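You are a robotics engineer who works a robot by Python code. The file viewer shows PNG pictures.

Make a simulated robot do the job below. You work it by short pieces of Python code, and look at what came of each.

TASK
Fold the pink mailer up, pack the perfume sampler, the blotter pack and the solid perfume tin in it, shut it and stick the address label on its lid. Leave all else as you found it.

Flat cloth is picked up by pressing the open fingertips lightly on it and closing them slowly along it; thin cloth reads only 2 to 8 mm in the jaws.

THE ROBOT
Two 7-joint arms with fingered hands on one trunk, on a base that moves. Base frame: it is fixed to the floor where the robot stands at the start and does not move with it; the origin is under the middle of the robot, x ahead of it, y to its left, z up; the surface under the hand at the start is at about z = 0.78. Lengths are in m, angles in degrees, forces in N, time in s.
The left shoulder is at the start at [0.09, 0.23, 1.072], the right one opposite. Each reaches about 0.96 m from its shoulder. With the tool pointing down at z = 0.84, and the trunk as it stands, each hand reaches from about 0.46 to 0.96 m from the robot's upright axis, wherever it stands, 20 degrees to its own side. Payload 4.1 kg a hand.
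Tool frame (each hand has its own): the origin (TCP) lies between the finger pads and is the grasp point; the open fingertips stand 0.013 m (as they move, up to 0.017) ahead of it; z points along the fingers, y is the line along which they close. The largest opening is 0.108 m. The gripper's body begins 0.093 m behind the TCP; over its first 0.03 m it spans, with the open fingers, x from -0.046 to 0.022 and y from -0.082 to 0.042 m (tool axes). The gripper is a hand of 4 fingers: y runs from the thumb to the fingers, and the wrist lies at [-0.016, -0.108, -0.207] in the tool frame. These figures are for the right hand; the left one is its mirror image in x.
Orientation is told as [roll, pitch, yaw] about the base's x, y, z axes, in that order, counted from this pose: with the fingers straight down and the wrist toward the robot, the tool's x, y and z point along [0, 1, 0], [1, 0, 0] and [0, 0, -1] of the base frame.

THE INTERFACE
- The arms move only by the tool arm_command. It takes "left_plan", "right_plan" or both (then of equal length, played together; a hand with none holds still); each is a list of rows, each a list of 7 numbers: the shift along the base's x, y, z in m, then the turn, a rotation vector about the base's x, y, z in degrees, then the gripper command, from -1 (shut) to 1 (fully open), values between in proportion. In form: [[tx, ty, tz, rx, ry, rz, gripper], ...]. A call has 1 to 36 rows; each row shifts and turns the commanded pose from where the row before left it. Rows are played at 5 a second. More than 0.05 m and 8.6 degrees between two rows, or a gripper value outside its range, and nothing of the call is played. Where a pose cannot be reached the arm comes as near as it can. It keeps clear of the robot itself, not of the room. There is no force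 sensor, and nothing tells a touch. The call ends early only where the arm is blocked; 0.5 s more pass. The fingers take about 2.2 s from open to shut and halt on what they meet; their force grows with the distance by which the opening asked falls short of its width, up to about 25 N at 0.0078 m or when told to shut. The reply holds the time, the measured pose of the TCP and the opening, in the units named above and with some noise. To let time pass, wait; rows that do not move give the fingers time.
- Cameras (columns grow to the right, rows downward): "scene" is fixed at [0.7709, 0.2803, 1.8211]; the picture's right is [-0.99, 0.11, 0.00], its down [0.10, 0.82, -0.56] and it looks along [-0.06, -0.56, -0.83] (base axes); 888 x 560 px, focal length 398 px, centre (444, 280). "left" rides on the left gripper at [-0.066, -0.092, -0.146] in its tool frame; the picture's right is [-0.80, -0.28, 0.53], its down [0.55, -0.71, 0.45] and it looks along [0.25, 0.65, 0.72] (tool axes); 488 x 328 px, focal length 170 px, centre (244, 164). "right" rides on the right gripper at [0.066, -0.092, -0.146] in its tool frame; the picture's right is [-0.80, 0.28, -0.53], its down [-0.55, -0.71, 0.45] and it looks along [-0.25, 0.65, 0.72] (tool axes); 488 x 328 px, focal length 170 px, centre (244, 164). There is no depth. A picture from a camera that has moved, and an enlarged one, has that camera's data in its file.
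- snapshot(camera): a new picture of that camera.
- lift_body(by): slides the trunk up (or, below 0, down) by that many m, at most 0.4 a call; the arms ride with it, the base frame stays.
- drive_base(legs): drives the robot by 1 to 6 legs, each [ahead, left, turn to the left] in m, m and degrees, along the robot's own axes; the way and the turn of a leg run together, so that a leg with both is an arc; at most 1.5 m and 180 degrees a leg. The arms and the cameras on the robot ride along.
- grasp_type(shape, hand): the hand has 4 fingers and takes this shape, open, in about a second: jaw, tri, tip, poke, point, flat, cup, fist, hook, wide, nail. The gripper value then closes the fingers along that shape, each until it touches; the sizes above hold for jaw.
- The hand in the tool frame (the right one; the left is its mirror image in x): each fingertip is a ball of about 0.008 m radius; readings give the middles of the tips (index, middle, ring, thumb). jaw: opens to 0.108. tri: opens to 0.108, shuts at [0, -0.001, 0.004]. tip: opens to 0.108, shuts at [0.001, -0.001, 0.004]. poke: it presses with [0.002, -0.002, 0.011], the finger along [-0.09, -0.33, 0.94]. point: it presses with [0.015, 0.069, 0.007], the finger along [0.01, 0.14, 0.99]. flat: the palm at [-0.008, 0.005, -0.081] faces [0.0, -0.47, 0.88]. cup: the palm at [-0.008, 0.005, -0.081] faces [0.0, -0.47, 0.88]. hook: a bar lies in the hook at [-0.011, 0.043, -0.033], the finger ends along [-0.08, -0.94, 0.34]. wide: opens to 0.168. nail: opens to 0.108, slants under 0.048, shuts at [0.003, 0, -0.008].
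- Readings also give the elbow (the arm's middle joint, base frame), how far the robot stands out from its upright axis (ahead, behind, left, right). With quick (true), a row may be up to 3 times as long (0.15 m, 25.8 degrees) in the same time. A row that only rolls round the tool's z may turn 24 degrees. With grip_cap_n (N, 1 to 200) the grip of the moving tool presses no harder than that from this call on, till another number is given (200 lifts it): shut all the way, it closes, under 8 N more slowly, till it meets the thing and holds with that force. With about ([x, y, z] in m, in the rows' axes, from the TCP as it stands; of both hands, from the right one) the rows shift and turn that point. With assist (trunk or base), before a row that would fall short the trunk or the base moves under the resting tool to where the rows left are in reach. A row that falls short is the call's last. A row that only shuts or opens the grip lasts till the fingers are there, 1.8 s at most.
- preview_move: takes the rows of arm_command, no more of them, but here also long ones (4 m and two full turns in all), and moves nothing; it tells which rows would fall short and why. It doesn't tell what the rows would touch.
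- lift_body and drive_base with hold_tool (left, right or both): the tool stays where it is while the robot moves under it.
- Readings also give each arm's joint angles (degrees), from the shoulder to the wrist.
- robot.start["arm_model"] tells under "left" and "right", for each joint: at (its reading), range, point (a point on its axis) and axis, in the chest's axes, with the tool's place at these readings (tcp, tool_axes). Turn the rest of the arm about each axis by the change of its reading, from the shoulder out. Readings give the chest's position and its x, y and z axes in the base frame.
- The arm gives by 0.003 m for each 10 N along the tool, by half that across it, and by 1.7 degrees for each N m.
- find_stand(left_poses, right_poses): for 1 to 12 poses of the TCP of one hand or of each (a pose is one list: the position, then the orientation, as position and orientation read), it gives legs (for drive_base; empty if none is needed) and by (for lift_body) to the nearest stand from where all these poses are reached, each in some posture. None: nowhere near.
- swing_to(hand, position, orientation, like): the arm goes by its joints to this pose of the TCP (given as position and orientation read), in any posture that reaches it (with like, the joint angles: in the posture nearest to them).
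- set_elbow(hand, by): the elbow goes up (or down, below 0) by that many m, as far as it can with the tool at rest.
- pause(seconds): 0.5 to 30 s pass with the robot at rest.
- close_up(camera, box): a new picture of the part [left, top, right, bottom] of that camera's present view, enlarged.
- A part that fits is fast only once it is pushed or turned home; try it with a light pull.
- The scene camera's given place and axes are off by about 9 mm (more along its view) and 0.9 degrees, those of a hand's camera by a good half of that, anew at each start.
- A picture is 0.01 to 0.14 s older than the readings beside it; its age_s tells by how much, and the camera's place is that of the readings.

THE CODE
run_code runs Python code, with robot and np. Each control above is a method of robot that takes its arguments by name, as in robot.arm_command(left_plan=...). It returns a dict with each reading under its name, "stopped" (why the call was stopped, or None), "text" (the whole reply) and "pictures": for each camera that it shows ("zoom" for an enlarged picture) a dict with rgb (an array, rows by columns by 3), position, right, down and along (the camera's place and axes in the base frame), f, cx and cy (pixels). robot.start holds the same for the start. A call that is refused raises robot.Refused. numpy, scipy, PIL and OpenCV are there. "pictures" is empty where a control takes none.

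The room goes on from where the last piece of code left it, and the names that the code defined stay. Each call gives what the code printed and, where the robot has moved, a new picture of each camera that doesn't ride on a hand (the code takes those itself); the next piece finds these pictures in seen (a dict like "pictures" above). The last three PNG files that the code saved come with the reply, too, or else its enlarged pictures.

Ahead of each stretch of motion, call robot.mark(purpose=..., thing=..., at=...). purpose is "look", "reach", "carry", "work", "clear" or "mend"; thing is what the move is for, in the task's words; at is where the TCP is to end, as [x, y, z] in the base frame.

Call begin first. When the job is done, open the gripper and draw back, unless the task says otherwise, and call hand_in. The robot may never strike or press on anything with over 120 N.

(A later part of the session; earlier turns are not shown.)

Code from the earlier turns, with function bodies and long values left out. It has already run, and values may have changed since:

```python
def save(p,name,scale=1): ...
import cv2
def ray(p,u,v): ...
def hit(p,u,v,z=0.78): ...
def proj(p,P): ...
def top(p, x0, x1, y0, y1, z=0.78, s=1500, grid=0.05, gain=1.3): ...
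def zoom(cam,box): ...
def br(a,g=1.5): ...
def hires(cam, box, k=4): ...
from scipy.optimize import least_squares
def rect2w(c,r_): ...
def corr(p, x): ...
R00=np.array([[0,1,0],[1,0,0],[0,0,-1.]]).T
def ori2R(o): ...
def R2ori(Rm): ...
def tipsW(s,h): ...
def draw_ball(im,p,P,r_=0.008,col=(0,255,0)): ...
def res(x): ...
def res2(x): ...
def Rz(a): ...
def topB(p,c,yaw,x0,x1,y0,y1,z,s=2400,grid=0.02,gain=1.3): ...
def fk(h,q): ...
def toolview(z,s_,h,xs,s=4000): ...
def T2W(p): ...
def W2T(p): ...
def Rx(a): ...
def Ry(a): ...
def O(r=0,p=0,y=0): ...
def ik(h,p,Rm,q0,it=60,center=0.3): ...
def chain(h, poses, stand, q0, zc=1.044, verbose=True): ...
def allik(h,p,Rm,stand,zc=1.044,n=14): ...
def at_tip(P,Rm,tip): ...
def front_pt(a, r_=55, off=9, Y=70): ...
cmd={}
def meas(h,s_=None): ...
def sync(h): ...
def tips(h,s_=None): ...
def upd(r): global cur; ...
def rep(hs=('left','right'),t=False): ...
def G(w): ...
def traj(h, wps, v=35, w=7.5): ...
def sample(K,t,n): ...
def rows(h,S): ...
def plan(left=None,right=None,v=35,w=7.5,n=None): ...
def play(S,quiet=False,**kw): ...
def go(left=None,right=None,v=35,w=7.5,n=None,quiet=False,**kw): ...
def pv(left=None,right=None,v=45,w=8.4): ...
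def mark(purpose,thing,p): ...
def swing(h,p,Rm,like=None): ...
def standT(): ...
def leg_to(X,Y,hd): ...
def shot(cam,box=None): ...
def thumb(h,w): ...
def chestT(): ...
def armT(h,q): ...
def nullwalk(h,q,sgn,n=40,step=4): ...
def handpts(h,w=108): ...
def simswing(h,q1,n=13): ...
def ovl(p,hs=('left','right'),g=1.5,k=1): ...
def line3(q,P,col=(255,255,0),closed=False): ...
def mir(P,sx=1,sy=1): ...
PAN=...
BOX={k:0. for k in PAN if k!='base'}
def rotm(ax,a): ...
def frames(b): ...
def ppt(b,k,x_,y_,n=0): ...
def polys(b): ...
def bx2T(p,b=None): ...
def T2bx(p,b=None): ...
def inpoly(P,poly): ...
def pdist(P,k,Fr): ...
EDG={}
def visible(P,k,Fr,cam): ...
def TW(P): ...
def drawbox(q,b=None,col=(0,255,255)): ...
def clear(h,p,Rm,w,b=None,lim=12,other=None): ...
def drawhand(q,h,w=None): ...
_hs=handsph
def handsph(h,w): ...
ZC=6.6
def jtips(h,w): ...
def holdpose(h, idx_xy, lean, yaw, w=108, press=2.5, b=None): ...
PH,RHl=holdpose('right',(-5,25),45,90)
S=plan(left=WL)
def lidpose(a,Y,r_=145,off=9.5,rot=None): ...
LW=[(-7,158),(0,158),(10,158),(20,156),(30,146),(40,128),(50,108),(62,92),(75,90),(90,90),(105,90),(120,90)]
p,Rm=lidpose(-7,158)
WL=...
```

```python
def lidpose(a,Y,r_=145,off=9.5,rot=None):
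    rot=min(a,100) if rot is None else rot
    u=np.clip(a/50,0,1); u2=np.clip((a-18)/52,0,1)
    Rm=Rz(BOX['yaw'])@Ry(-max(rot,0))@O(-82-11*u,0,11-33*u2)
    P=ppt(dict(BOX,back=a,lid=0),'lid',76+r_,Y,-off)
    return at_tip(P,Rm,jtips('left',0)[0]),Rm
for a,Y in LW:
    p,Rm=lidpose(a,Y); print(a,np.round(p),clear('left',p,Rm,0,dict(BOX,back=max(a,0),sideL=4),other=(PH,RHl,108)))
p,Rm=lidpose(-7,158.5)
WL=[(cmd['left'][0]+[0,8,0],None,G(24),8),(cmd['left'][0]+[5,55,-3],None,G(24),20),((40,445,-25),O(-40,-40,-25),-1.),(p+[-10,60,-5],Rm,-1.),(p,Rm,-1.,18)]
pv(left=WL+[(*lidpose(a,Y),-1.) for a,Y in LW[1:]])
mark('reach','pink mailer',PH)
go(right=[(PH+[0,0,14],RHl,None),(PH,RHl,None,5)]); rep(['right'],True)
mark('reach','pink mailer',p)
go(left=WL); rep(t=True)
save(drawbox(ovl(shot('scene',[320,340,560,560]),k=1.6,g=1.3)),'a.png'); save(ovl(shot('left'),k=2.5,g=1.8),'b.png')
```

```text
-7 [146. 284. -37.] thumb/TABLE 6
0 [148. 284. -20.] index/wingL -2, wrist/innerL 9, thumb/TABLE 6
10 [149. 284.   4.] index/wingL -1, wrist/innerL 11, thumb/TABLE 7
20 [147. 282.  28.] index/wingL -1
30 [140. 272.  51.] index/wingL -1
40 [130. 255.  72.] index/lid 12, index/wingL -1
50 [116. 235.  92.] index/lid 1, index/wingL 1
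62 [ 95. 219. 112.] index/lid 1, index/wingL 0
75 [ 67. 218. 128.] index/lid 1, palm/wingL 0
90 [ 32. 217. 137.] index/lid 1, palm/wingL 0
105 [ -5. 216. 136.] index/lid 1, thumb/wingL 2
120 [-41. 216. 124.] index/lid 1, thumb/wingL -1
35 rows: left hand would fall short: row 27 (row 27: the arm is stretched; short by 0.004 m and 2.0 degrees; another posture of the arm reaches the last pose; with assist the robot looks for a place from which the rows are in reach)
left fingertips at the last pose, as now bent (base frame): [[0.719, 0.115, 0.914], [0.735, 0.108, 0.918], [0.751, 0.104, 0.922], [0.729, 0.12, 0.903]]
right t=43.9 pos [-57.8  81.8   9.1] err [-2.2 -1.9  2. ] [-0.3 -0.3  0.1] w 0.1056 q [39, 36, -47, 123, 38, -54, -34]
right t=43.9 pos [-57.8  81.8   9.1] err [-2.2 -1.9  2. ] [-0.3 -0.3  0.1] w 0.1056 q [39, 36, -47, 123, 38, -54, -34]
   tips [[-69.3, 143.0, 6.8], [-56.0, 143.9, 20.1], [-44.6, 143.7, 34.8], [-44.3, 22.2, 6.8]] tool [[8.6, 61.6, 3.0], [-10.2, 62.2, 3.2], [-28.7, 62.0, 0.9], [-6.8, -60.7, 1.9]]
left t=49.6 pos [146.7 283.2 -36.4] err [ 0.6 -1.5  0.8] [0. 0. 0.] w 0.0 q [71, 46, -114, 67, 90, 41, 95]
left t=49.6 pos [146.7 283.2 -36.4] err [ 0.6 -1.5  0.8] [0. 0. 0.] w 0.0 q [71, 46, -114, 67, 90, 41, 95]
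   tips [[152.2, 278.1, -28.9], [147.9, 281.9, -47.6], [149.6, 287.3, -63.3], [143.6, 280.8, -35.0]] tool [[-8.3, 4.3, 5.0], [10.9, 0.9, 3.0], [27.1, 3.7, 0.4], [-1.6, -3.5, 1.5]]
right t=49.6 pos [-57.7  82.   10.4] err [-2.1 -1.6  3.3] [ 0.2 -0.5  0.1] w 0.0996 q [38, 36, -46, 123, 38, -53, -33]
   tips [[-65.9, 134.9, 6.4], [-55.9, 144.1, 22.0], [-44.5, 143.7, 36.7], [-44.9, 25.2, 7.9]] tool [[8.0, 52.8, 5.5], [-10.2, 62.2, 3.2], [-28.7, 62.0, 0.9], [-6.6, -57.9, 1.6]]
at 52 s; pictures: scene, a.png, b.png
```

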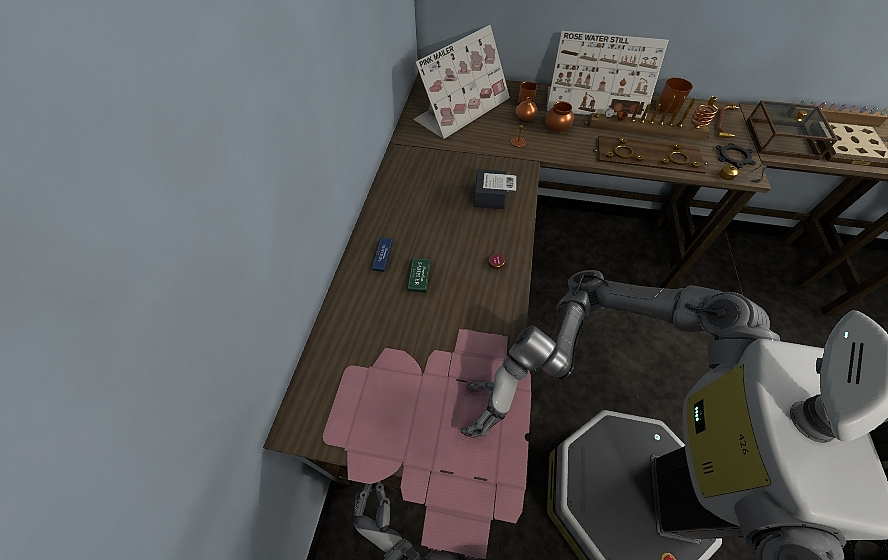

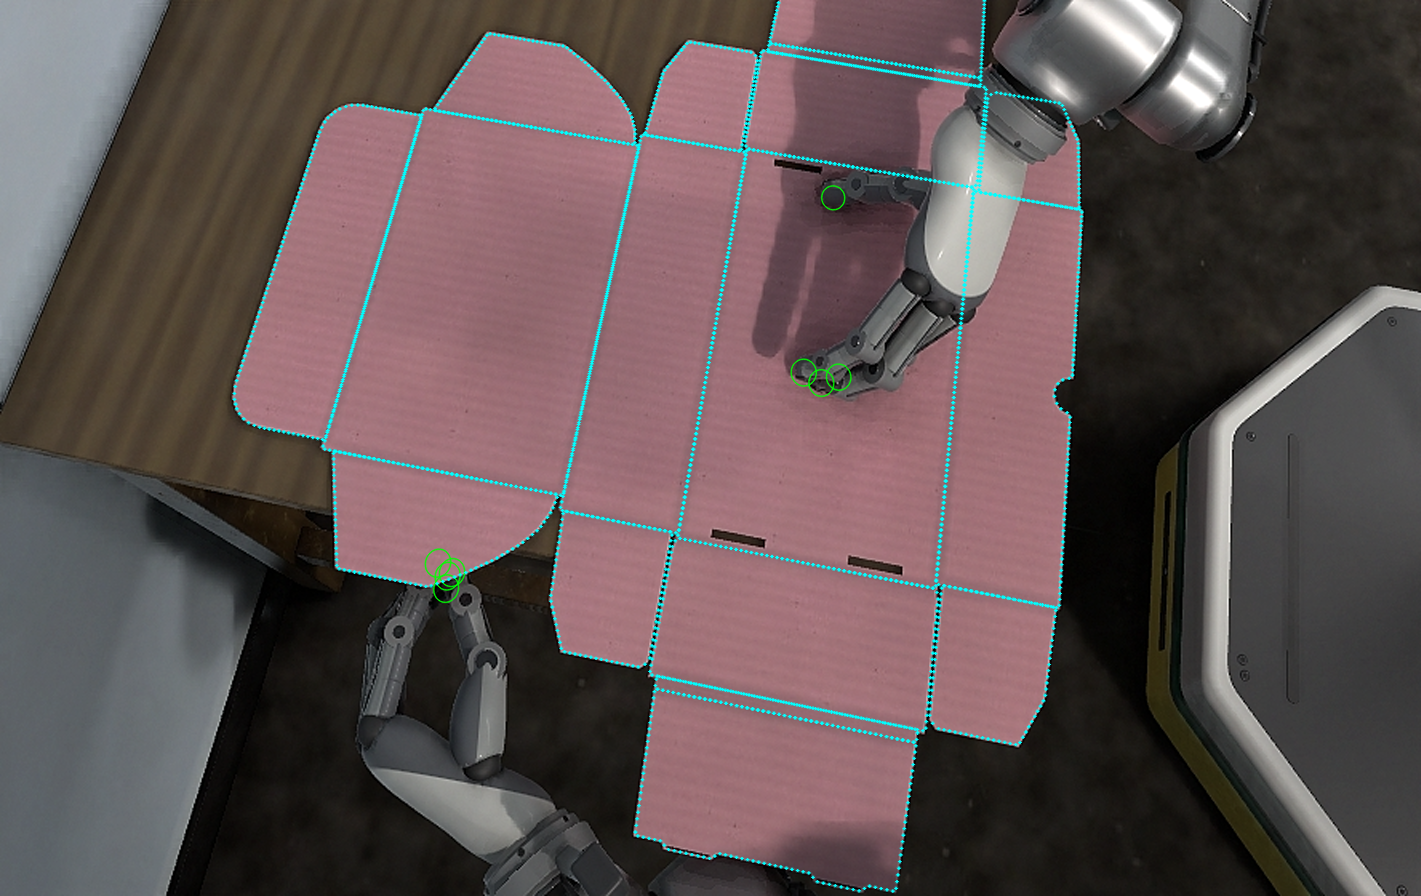

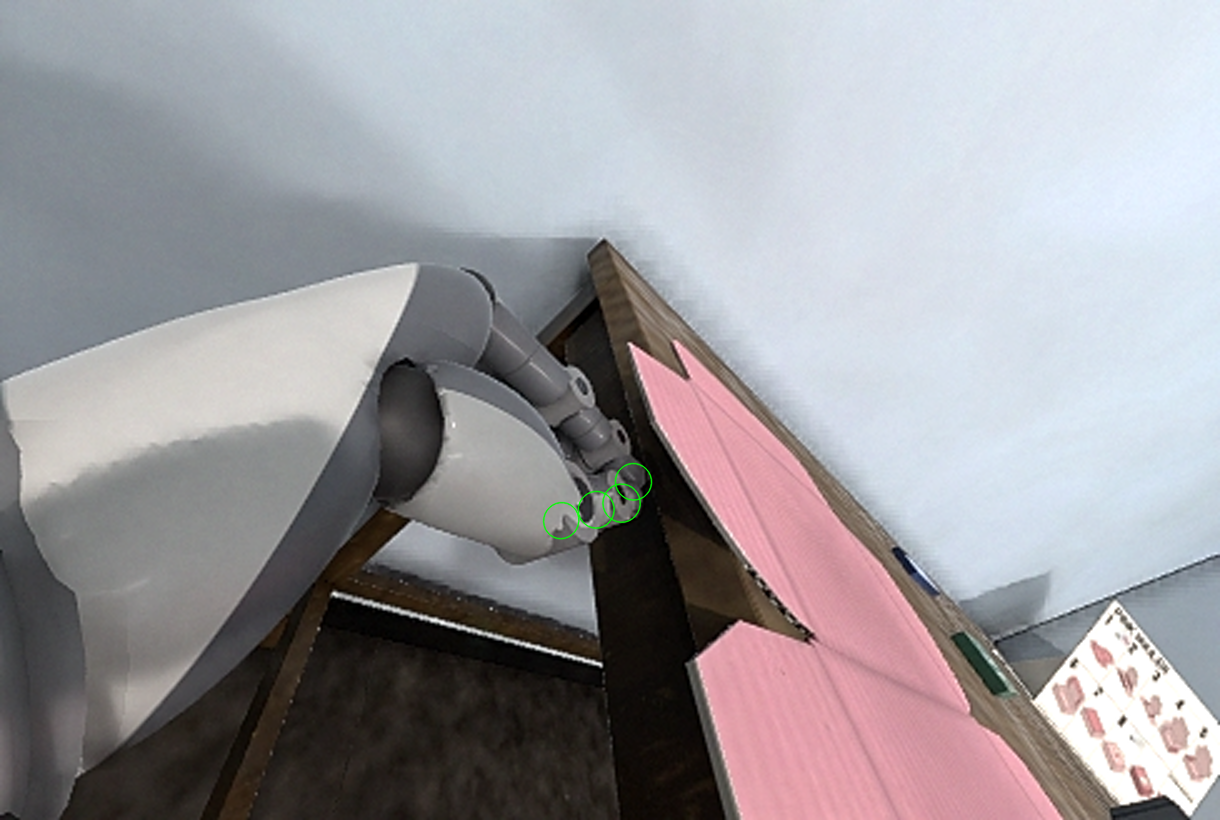

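```python
def lidpose(a,Y,r_=147,off=9.5,rot=None):
    rot=min(a,100) if rot is None else rot
    u=np.clip(a/50,0,1); u2=np.clip((a-22)/50,0,1)
    Rm=Rz(BOX['yaw'])@Ry(-max(rot,0))@O(-82-11*u,0,12-34*u2)
    P=ppt(dict(BOX,back=a,lid=0),'lid',76+r_,Y,-off)
    return at_tip(P,Rm,np.array([-8.3,4.3,5])),Rm
LW=[(0,158),(10,158),(20,156),(30,148),(40,133),(50,115),(62,95),(75,90),(90,90),(105,90),(120,90)]
pv(left=[(*lidpose(a,Y),-1.) for a,Y in LW[:7]],v=16)
for a,Y in LW[:7]:
    p,Rm=lidpose(a,Y); print(a,np.round(p),clear('left',p,Rm,0,dict(BOX,back=max(a,0),sideL=0),other=(PH,RHl,108)))
mark('work','pink mailer',lidpose(90,90)[0])
go(left=[(*lidpose(a,Y),-1.) for a,Y in LW[:5]],v=14); rep(t=True)
save(drawbox(ovl(shot('scene',[320,340,560,560]),k=1.6,g=1.3),dict(BOX,back=40)),'a.png'); save(drawbox(ovl(shot('right'),k=2.5,g=1.8),dict(BOX,back=40)),'b.png')
```

```text
12 rows: left hand would fall short: row 10 (row 10: the arm is stretched; short by 0.014 m and 6.0 degrees; another posture of the arm reaches the last pose; with assist the robot looks for a place from which the rows are in reach)
left fingertips at the last pose, as now bent (base frame): [[0.856, 0.077, 0.907], [0.87, 0.075, 0.895], [0.886, 0.071, 0.89], [0.859, 0.081, 0.898]]
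0 [154. 286. -19.] index/wingL -2, wrist/innerL 7, thumb/TABLE 7
10 [155. 286.   6.] index/wingL -1, wrist/innerL 8, thumb/TABLE 9
20 [151. 283.  30.] index/wingL -1, wrist/innerL 8
30 [144. 275.  54.] index/wingL -1
40 [133. 260.  76.] index/wingL -1
50 [119. 242.  96.] index/lid 2, index/wingL -0
62 [ 97. 222. 117.] index/lid 0, index/wingL -0
left t=57.1 pos [133.3 258.5  76.3] err [-0.1 -1.8 -0.1] [ 0.2 -0.1 -0. ] w 0.0 q [68, 34, -110, 38, 72, 77, 94]
left t=57.1 pos [133.3 258.5  76.3] err [-0.1 -1.8 -0.1] [ 0.2 -0.1 -0. ] w 0.0 q [68, 34, -110, 38, 72, 77, 94]
   tips [[133.3, 253.5, 84.9], [141.0, 255.5, 68.6], [153.6, 258.1, 58.0], [129.6, 257.0, 75.3]] tool [[-6.6, 5.5, 5.0], [10.9, 0.9, 3.0], [27.1, 3.7, 0.4], [-1.6, -3.5, 1.5]]
right t=57.1 pos [-57.5  82.1  10.3] err [-1.9 -1.5  3.2] [ 0.3 -0.5 -0. ] w 0.1005 q [38, 36, -46, 123, 38, -53, -33]
   tips [[-65.6, 135.0, 6.4], [-55.6, 144.1, 22.0], [-44.2, 143.7, 36.7], [-43.5, 24.1, 7.9]] tool [[8.0, 52.8, 5.5], [-10.2, 62.2, 3.2], [-28.7, 62.0, 0.9], [-7.6, -59.2, 2.2]]
at 60 s; pictures: scene, a.png, b.png
```

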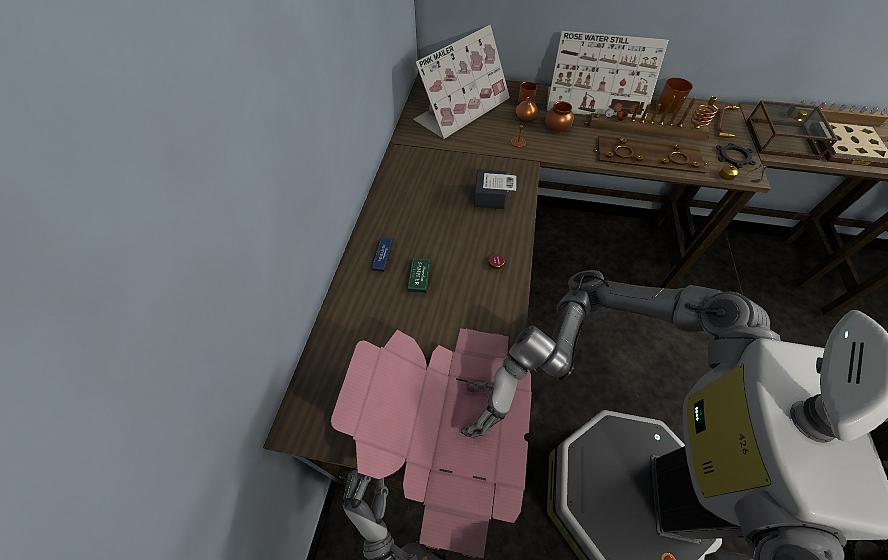

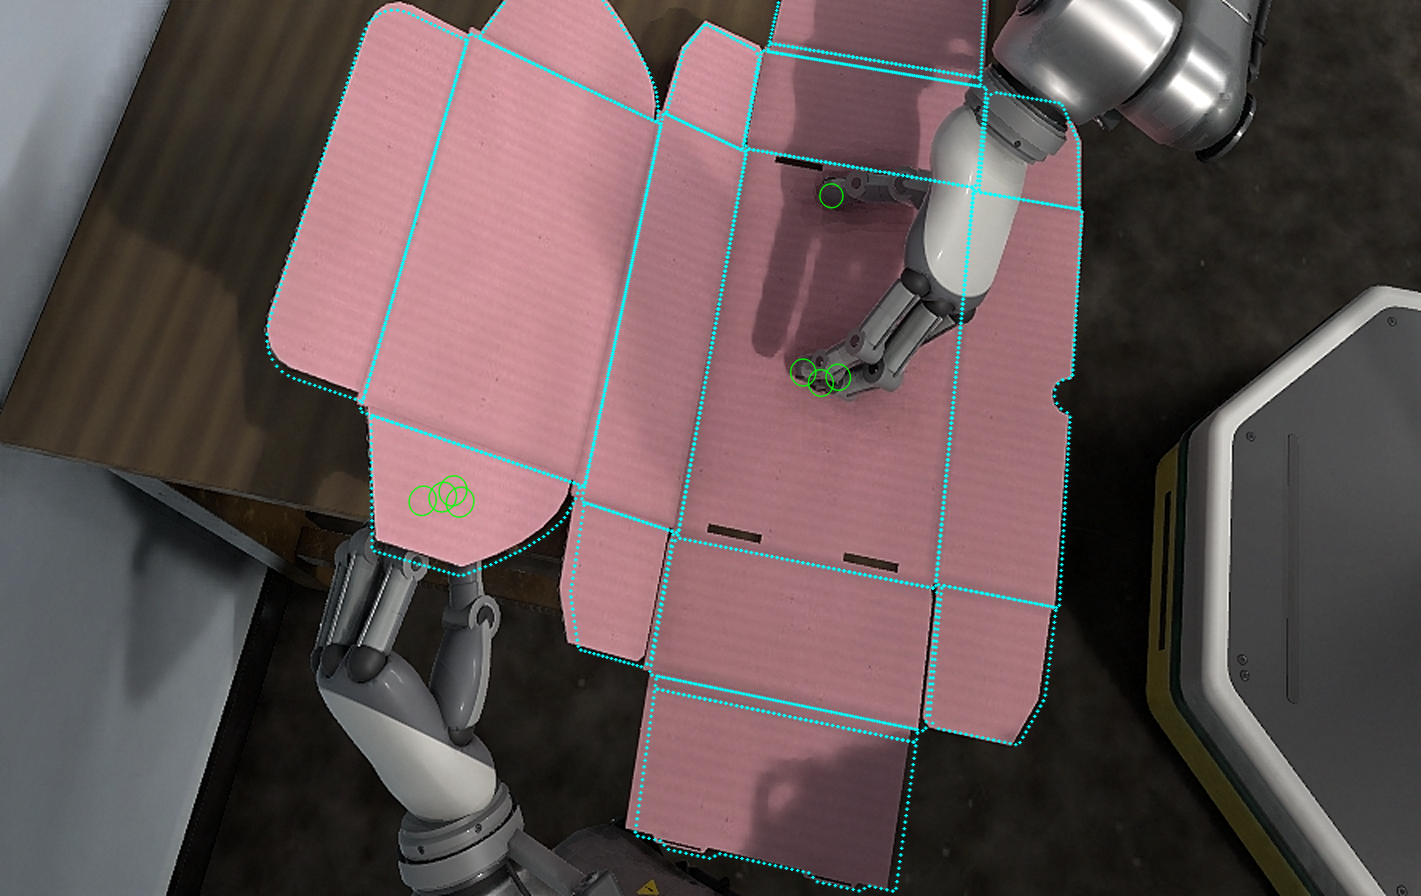

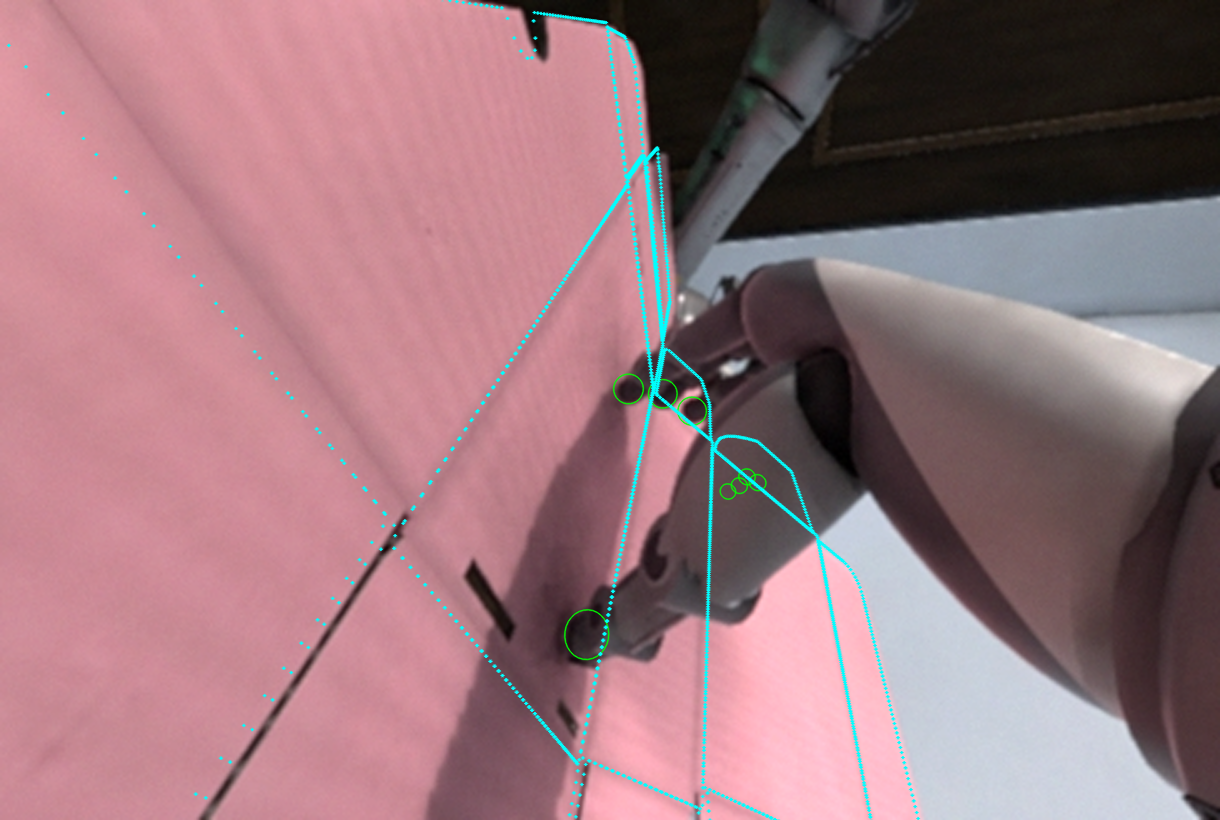

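```python
BOX.update(x=-59.5,y=118,yaw=0.3)
def lidpose2(a,Y,yw,r_=147,off=9.5,rot=None):
    rot=min(a,100) if rot is None else rot
    Rm=Rz(BOX['yaw'])@Ry(-max(rot,0))@O(-92,0,yw)
    P=ppt(dict(BOX,back=a,lid=0),'lid',76+r_,Y,-off)
    return at_tip(P,Rm,np.array([-7,5,5])),Rm
for LW in ([(50,122,-4),(62,108,-11),(75,95,-19),(90,90,-22),(100,90,-22)],[(50,126,-2),(62,114,-8),(75,100,-16),(90,90,-22),(100,90,-22)]):
    for a,Y,yw in LW:
        p,Rm=lidpose2(a,Y,yw); print(a,np.round(p),clear('left',p,Rm,0,dict(BOX,back=max(a,0),sideL=0),lim=25,other=(PH,RHl,108)))
    pv(left=[(*lidpose2(*l),-1.) for l in LW],v=14)
```

```text
50 [120. 246.  97.] index/lid 6, index/wingL -2
62 [ 98. 232. 117.] index/lid -1, index/wingL -3
75 [ 69. 220. 133.] index/lid -1, index/wingL -3
90 [ 33. 215. 142.] index/lid -1, index/wingL -3
100 [  7. 215. 143.] index/lid -1, index/wingL -3
12 rows: every row is in reach
left fingertips at the last pose, as now bent (base frame): [[0.765, 0.098, 0.928], [0.784, 0.095, 0.927], [0.799, 0.091, 0.934], [0.773, 0.101, 0.922]]
50 [120. 250.  96.] index/lid 10, index/wingL -2
62 [ 98. 238. 116.] index/lid 0, index/wingL -2
75 [ 69. 225. 133.] index/lid -1, index/wingL -3
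90 [ 33. 215. 142.] index/lid -1, index/wingL -3
100 [  7. 215. 143.] index/lid -1, index/wingL -3
12 rows: every row is in reach
left fingertips at the last pose, as now bent (base frame): [[0.766, 0.098, 0.928], [0.784, 0.095, 0.927], [0.799, 0.091, 0.934], [0.773, 0.101, 0.922]]
at 63 s; pictures: scene
```

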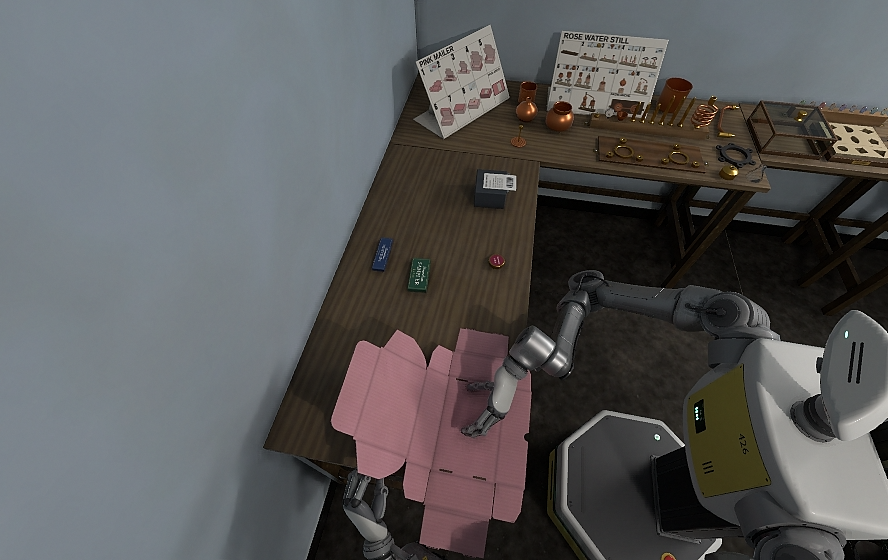

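```python
LW=[(50,122,-4),(62,108,-11),(75,95,-19),(90,90,-22),(100,90,-22),(110,90,-22)]
mark('work','pink mailer',lidpose2(110,90,-22)[0])
go(left=[(*lidpose2(*l),-1.) for l in LW],v=16)
SA=shot('scene',[330,320,570,540]); LA=shot('left')
go(left=[(*lidpose2(a,90,-22,rot=r_),-1.) for a,r_ in((95,97),(75,90))],v=20)
SB=shot('scene',[330,320,570,540]); LB=shot('left')
save(drawbox(ovl(SA,k=1.4,g=1.3,hs=()),dict(BOX,back=110)),'a.png'); save(drawbox(ovl(SB,k=1.4,g=1.3),dict(BOX,back=85)),'b.png'); save(drawbox(ovl(LB,k=2.5,g=1.5),dict(BOX,back=85)),'c.png')
```

```text
left t=66.2 pos [-18.6 211.8 139.5] err [-0.8 -2.7  1.4] [-0.   0.1 -0. ] w 0.0 q [83, 56, -116, 79, 47, 80, 33]
left t=69.5 pos [ 71.1 213.7 134. ] err [ 0.7 -1.2 -1. ] [ 0.1 -0.1 -0.1] w 0.0 q [79, 38, -118, 42, 54, 92, 57]
at 71 s; pictures: scene, a.png, b.png, c.png
```

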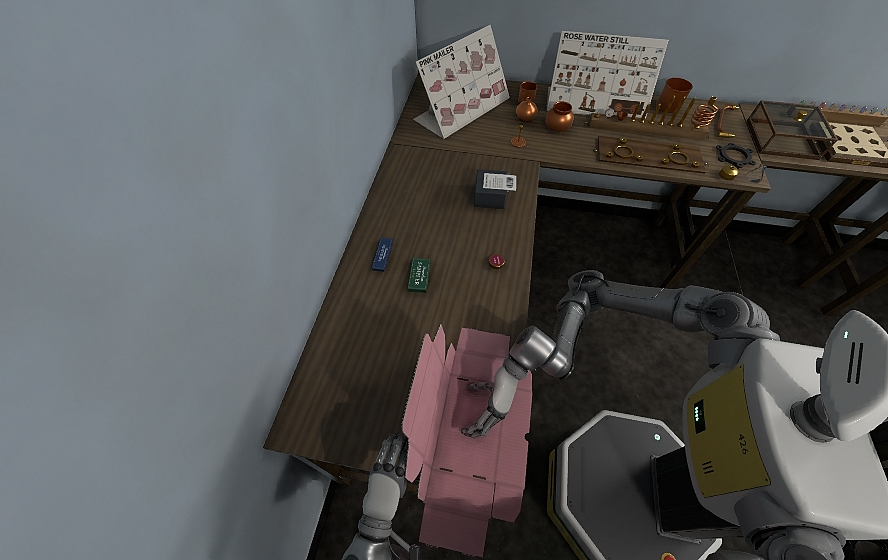

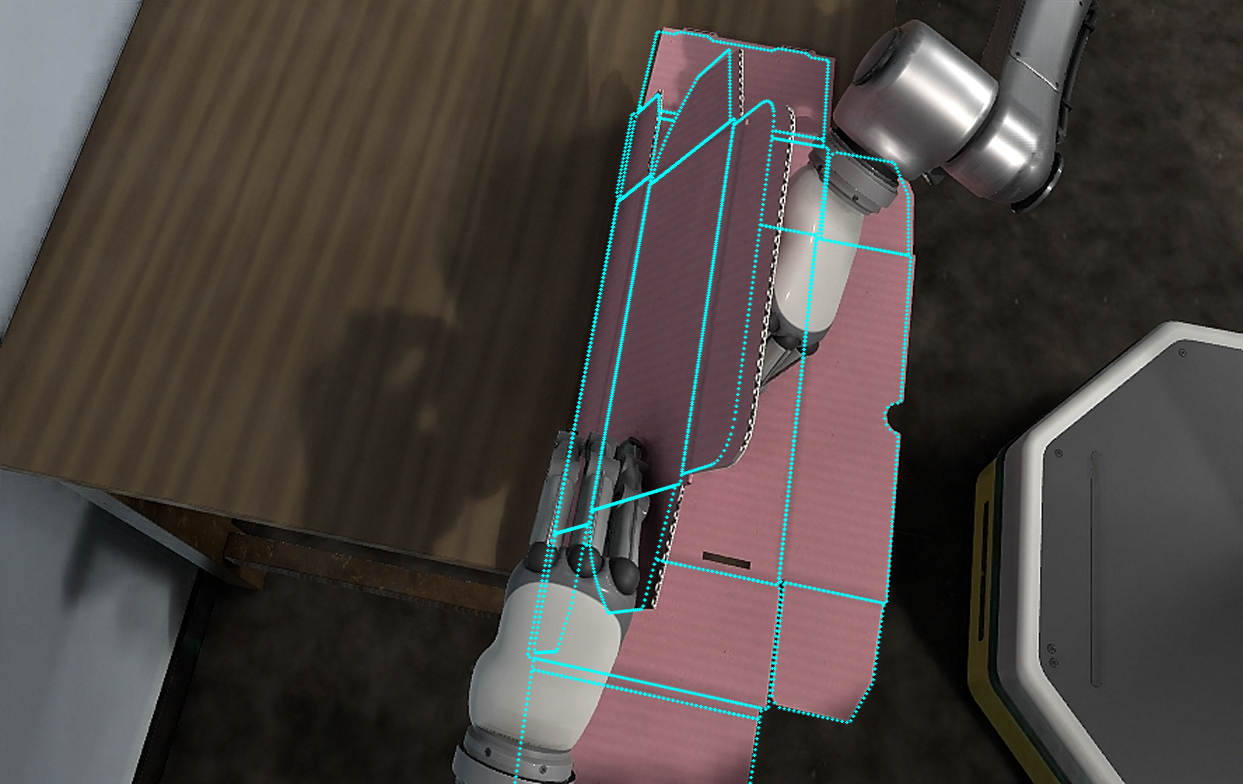

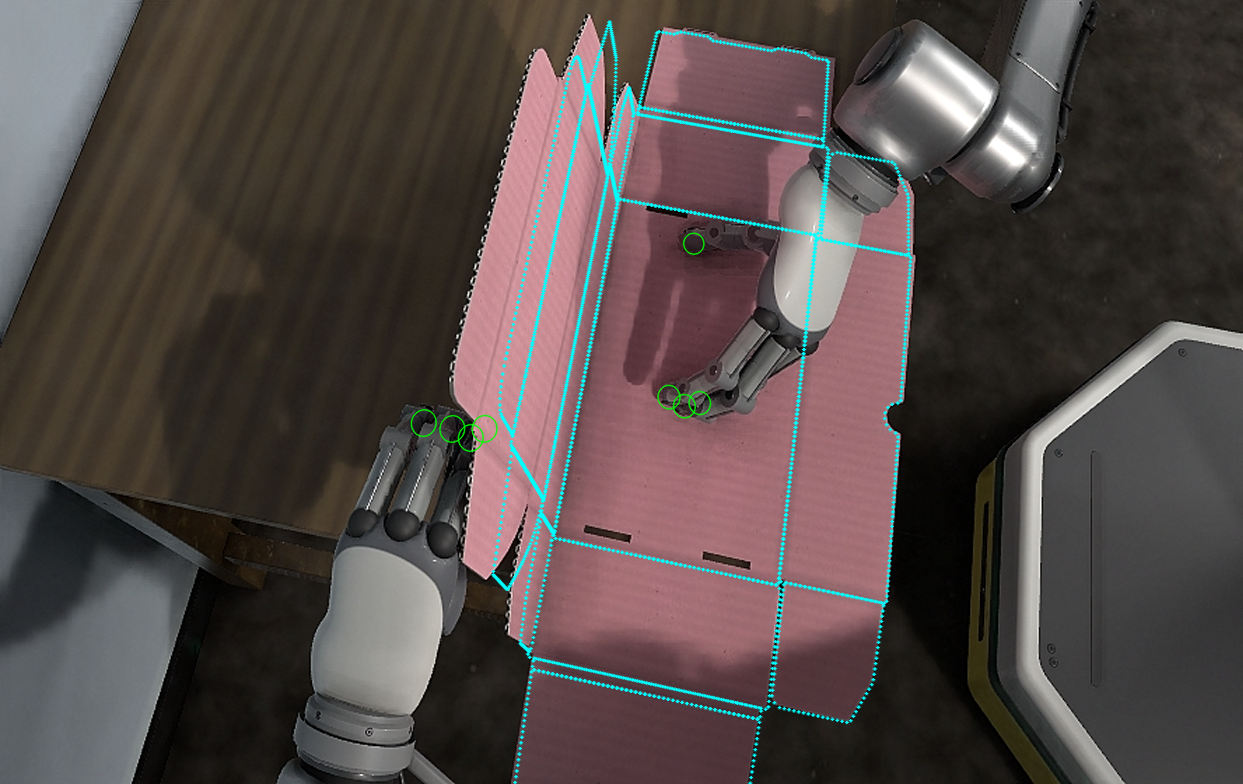

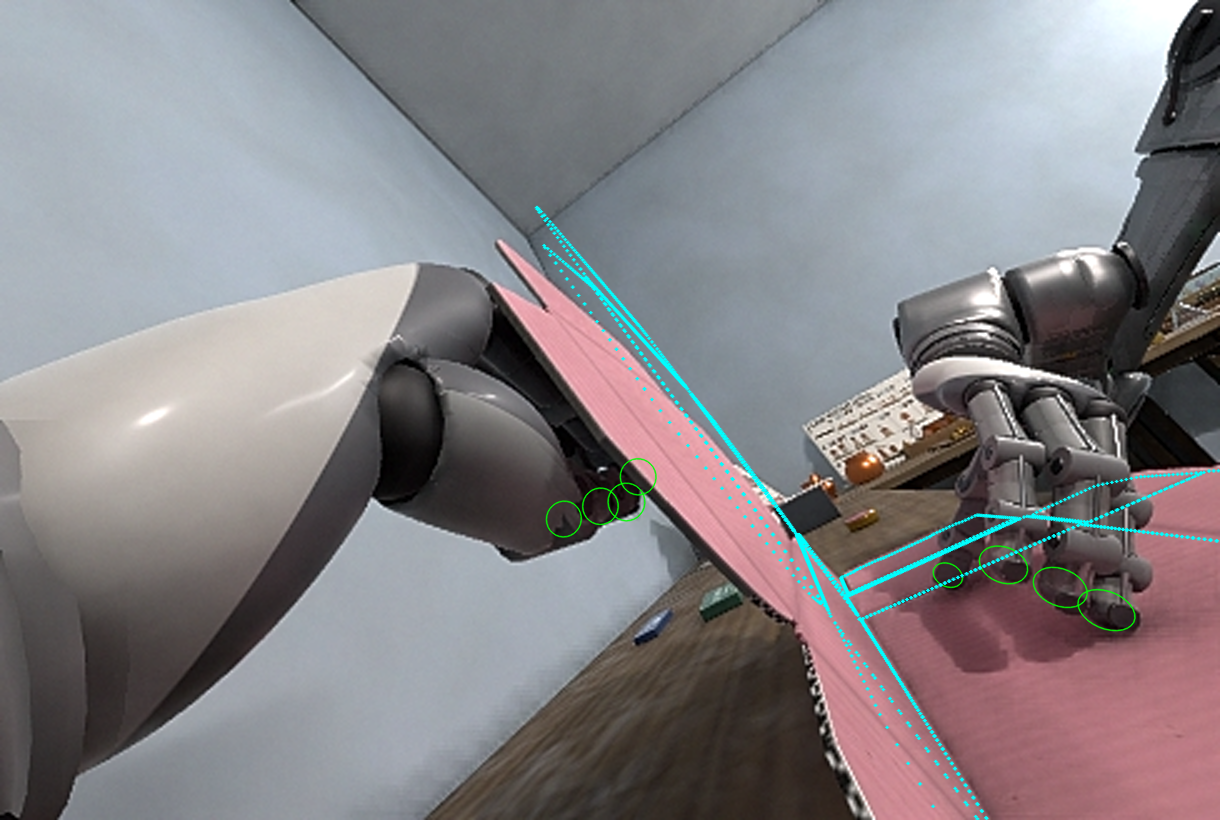

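```python
from scipy.ndimage import map_coordinates
from scipy.optimize import minimize
def prep(p):
    a=p['rgb'].astype(np.float32)+6; lum=np.log(a.sum(2)); pink=np.clip(((a[...,0]+a[...,2])/2-a[...,1])/a.sum(2)*3,0,0.25)*4
    out={'p':p,'cam':W2T(p['position']),'g':{}}
    near=cv2.dilate((cv2.GaussianBlur(pink,(0,0),1.2)>0.3).astype(np.uint8),np.ones((7,7),np.uint8)).astype(np.float32)
    for s_ in(5,2.2,1.1):
        G_=[]
        for ch,wt in((lum*1.,1.),(pink,1.5)):
            b=cv2.GaussianBlur(ch,(0,0),s_); nr=cv2.GaussianBlur(near,(0,0),s_)
            G_+=[cv2.Sobel(b,cv2.CV_32F,1,0,ksize=1)*s_*wt*nr,cv2.Sobel(b,cv2.CV_32F,0,1,ksize=1)*s_*wt*nr]
        out['g'][s_]=np.stack(G_,-1)
    return out
def sub(k):
    out=[k]
    for j in PAN:
        if PAN[j][0] in out: out.append(j)
    return out
def score(b,ims,s_,pans,vis=None):
    Fr=frames(b); tot=0; n=0
    for ii,I in enumerate(ims):
        p=I['p']; H,W=p['rgb'].shape[:2]
        for k in pans:
            P=EDG[k][0]@Fr[k][0].T+Fr[k][1]; D=EDG[k][1]@Fr[k][0].T
            m=visible(P,k,Fr,I['cam']) if vis is None else vis[ii,k]
            Pw=TW(P[m]); ok=(Pw-p['position'])@p['along']>0.03
            if not ok.any(): continue
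            uv=proj(p,Pw[ok]); d=proj(p,TW((P+D)[m][ok]))-uv; L_=np.linalg.norm(d,axis=1)+1e-9; nx,ny=d[:,1]/L_,-d[:,0]/L_
            ins=(uv[:,0]>2)&(uv[:,0]<W-2)&(uv[:,1]>2)&(uv[:,1]<H-2)
            if not ins.any(): continue
            g=cv2.remap(I['g'][s_],(uv[ins,0]-.5).astype(np.float32)[None],(uv[ins,1]-.5).astype(np.float32)[None],cv2.INTER_LINEAR)[0]
            e=np.hypot(g[:,0]*nx[ins]+g[:,1]*ny[ins],g[:,2]*nx[ins]+g[:,3]*ny[ins])-0.7*np.hypot(g[:,1]*nx[ins]-g[:,0]*ny[ins],g[:,3]*nx[ins]-g[:,2]*ny[ins])
            tot+=(np.tanh(np.maximum(e,0)/0.35)*np.minimum(L_[ins]/1.0,1.)).sum()
    return tot
def fit(pics,keys,b=None,span={},quiet=False):
    b=dict(b or BOX); ims=[prep(p) for p in pics]
    for s_,sc in((5,1.),(2.2,0.35),(1.1,0.15)):
        for rpt in range(2):
            for k in keys:
                pans=list(PAN) if k not in PAN else sub(k)
                sp=span.get(k,{'x':6,'y':6,'yaw':2.5,'z':4,'rx':3,'ry':3}.get(k,8))
                if not(s_==5 and rpt==0): sp=min(sp,8)*sc
                n=int(max(9,2*sp/2+1)); vs=b[k]+np.linspace(-sp,sp,n); Fr=frames(b)
                vis=None if sp>10 else {(ii,j):visible(EDG[j][0]@Fr[j][0].T+Fr[j][1],j,Fr,I['cam']) for ii,I in enumerate(ims) for j in pans}
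                b[k]=float(vs[np.argmax([score(dict(b,**{k:v_}),ims,s_,pans,vis)-1e-3*abs(v_-b[k]) for v_ in vs])])
    Fr=frames(b); vis={(ii,j):visible(EDG[j][0]@Fr[j][0].T+Fr[j][1],j,Fr,I['cam']) for ii,I in enumerate(ims) for j in PAN}
    x0=np.array([b[k] for k in keys]); r_=minimize(lambda x_:-score(dict(b,**dict(zip(keys,x_))),ims,2.2,list(PAN),vis),x0,method='Nelder-Mead',options={'maxfev':250,'initial_simplex':np.vstack([x0,x0+np.eye(len(keys))*1.0])})
    b.update(zip(keys,map(float,r_.x)))
    if not quiet: print({k:round(b[k],1) for k in keys})
    return b
import time; t_=time.time()
bA=fit([SA],['x','y','yaw','back','lid','tuck'],dict(BOX,back=111,lid=2))
bB=fit([SB,LB],['x','y','yaw','back','lid','tuck','wingL','earBL'],dict(BOX,back=78)); print(time.time()-t_)
print(clear('left',*meas('left'),0,bB))
save(drawbox(ovl(SB,k=1.4,g=1.3),bB),'a.png'); save(ovl(shot('left',[190,90,330,240]),k=3,g=2.2,hs=()),'b.png')
```

```text
{'x': -59.8, 'y': 113.0, 'yaw': -0.7, 'back': 93.6, 'lid': 0.4, 'tuck': -0.3}
{'x': -59.9, 'y': 113.2, 'yaw': -0.7, 'back': 76.9, 'lid': -3.6, 'tuck': 25.1, 'wingL': 11.8, 'earBL': 1.2}
7.093013048171997
index/lid -6, index/wingL -9
at 73 s; pictures: a.png, b.png
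```

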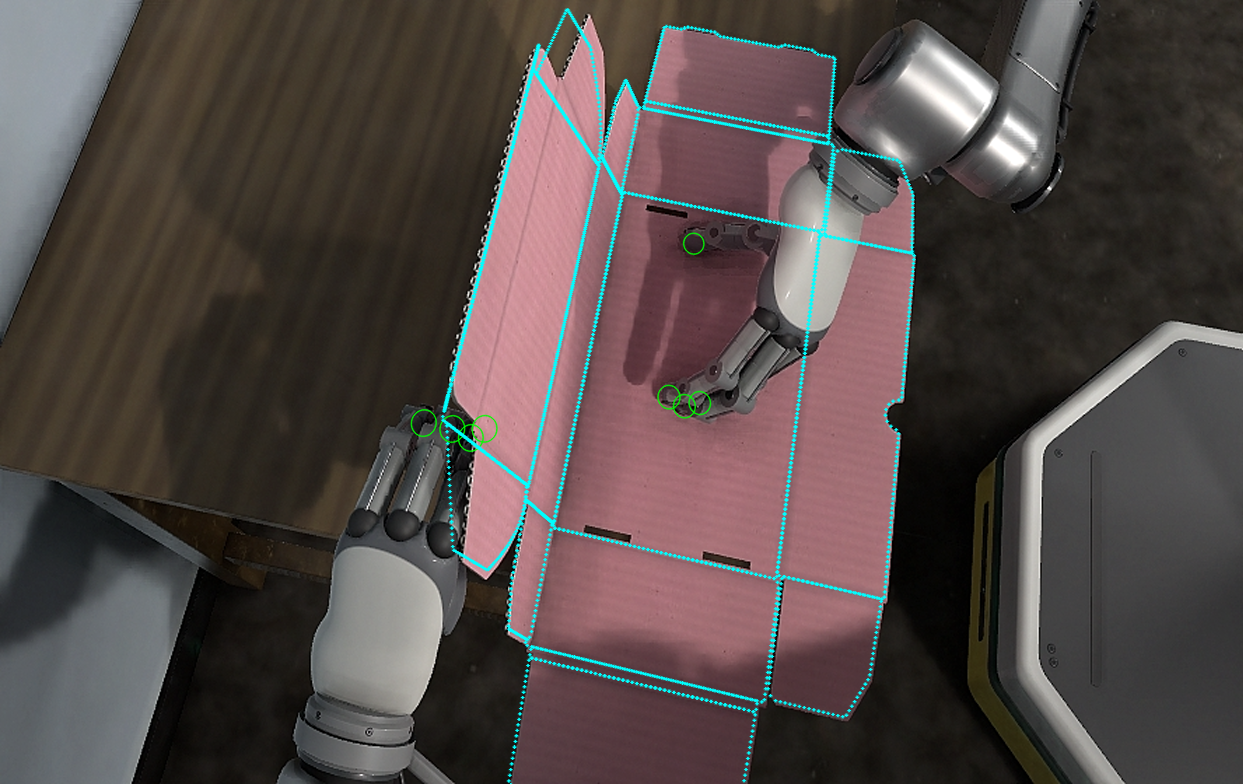

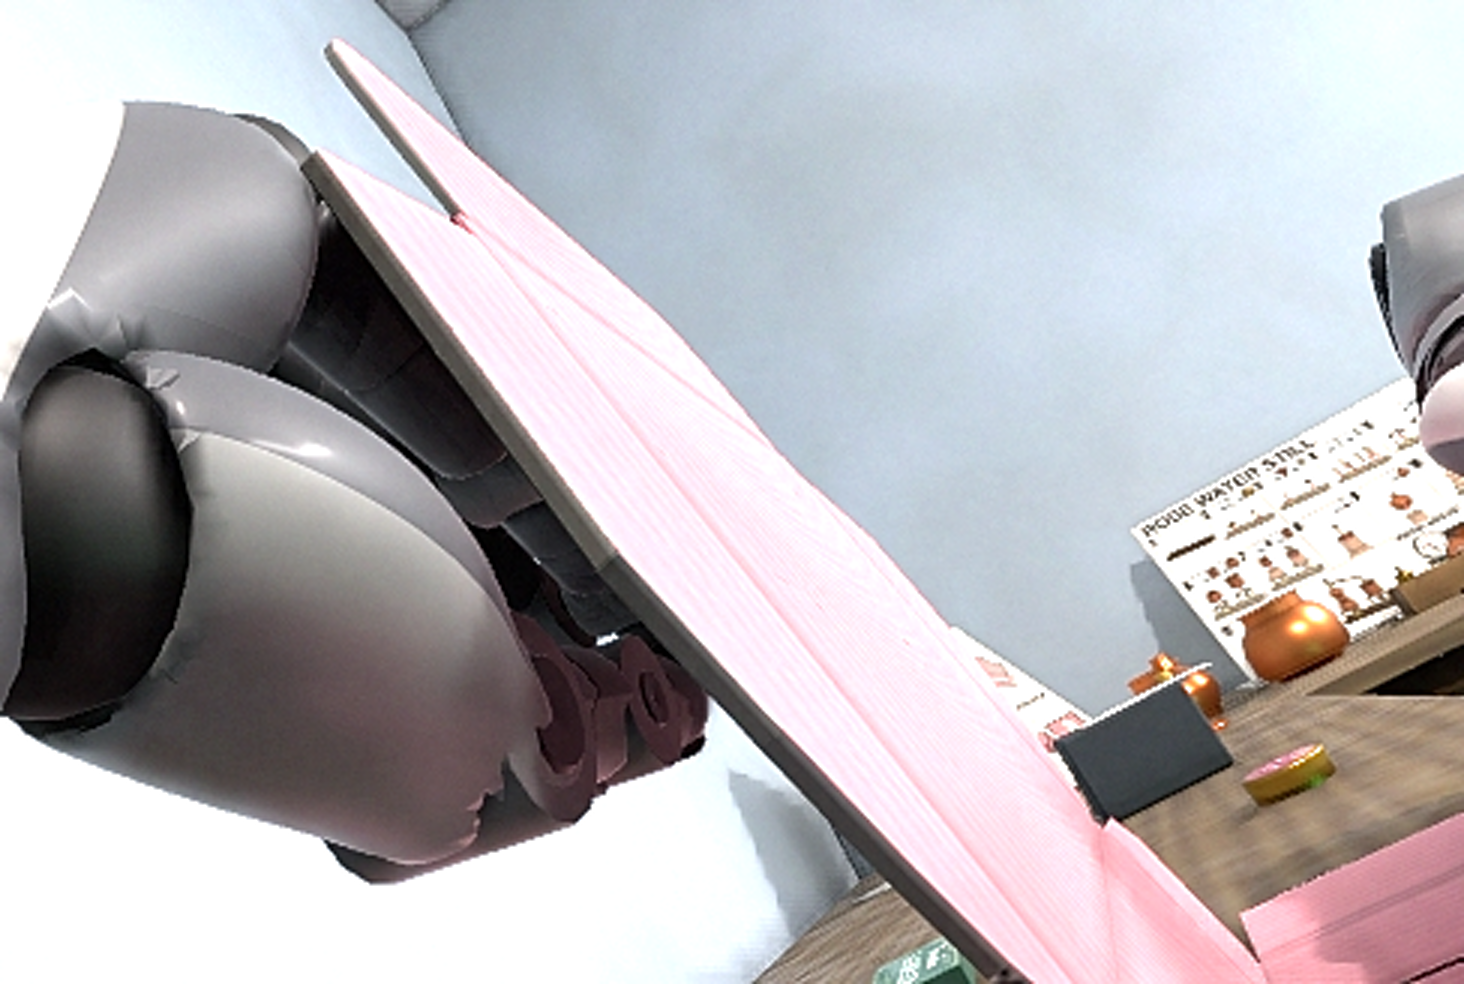

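```python
def pfit(obs,keys,b=None,prior=0.02):
    # obs: (picture as shown, panel, (x,y) on the flat blank, (u,v))
    b=dict(b or BOX); x0=np.array([b[k] for k in keys],float)
    def r_(x_):
        bb=dict(b,**dict(zip(keys,x_))); Fr=frames(bb); e=[]
        for p,k,xy,uv in obs:
            P=TW(Fr[k][0]@np.array([*xy,0.])+Fr[k][1]); e.append((proj(p,P)-uv)/p['f']*np.linalg.norm(P-p['position'])*1000)
        return np.r_[np.concatenate(e),(x_-x0)*prior]
    s_=least_squares(r_,x0); b.update(zip(keys,map(float,s_.x)))
    print({k:round(b[k],1) for k in keys},'res mm',np.round(np.linalg.norm(s_.fun[:2*len(obs)].reshape(-1,2),axis=1),1))
    return b
SL={'FL':(-40.4,114),'BL':(40.4,114),'FR':(-40.4,-114),'BR':(40.4,-114)}
q=ovl(SB,k=1.4)
bB=pfit([(q,'base',SL['FL'],(727,559)),(q,'base',SL['BL'],(608,534)),(q,'base',SL['BR'],(666,211)),(q,'lid',(297,-110),(557,78)),(q,'wingR',(268.2,-171.2),(589,14)),(q,'wingL',(268.2,171.2),(464,566)),(q,'wingL',(213,171.2),(487,579)),(q,'earBL',(129.2,189.5),(508,634))],['x','y','yaw','back','lid','wingL'],dict(BOX,back=78))
print(clear('left',*meas('left'),0,bB))
save(drawbox(ovl(SB,k=1.4,g=1.3),bB),'a.png'); save(drawbox(ovl(LB,k=2.5,g=1.5),bB),'b.png')
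```

```text
{'x': -60.4, 'y': 115.6, 'yaw': -0.1, 'back': 76.5, 'lid': 4.6, 'wingL': 2.1} res mm [0.7 0.1 1.3 2.1 2.  2.3 0.4 0.8]
index/lid 6, index/wingL 1
at 73 s; pictures: a.png, b.png
```

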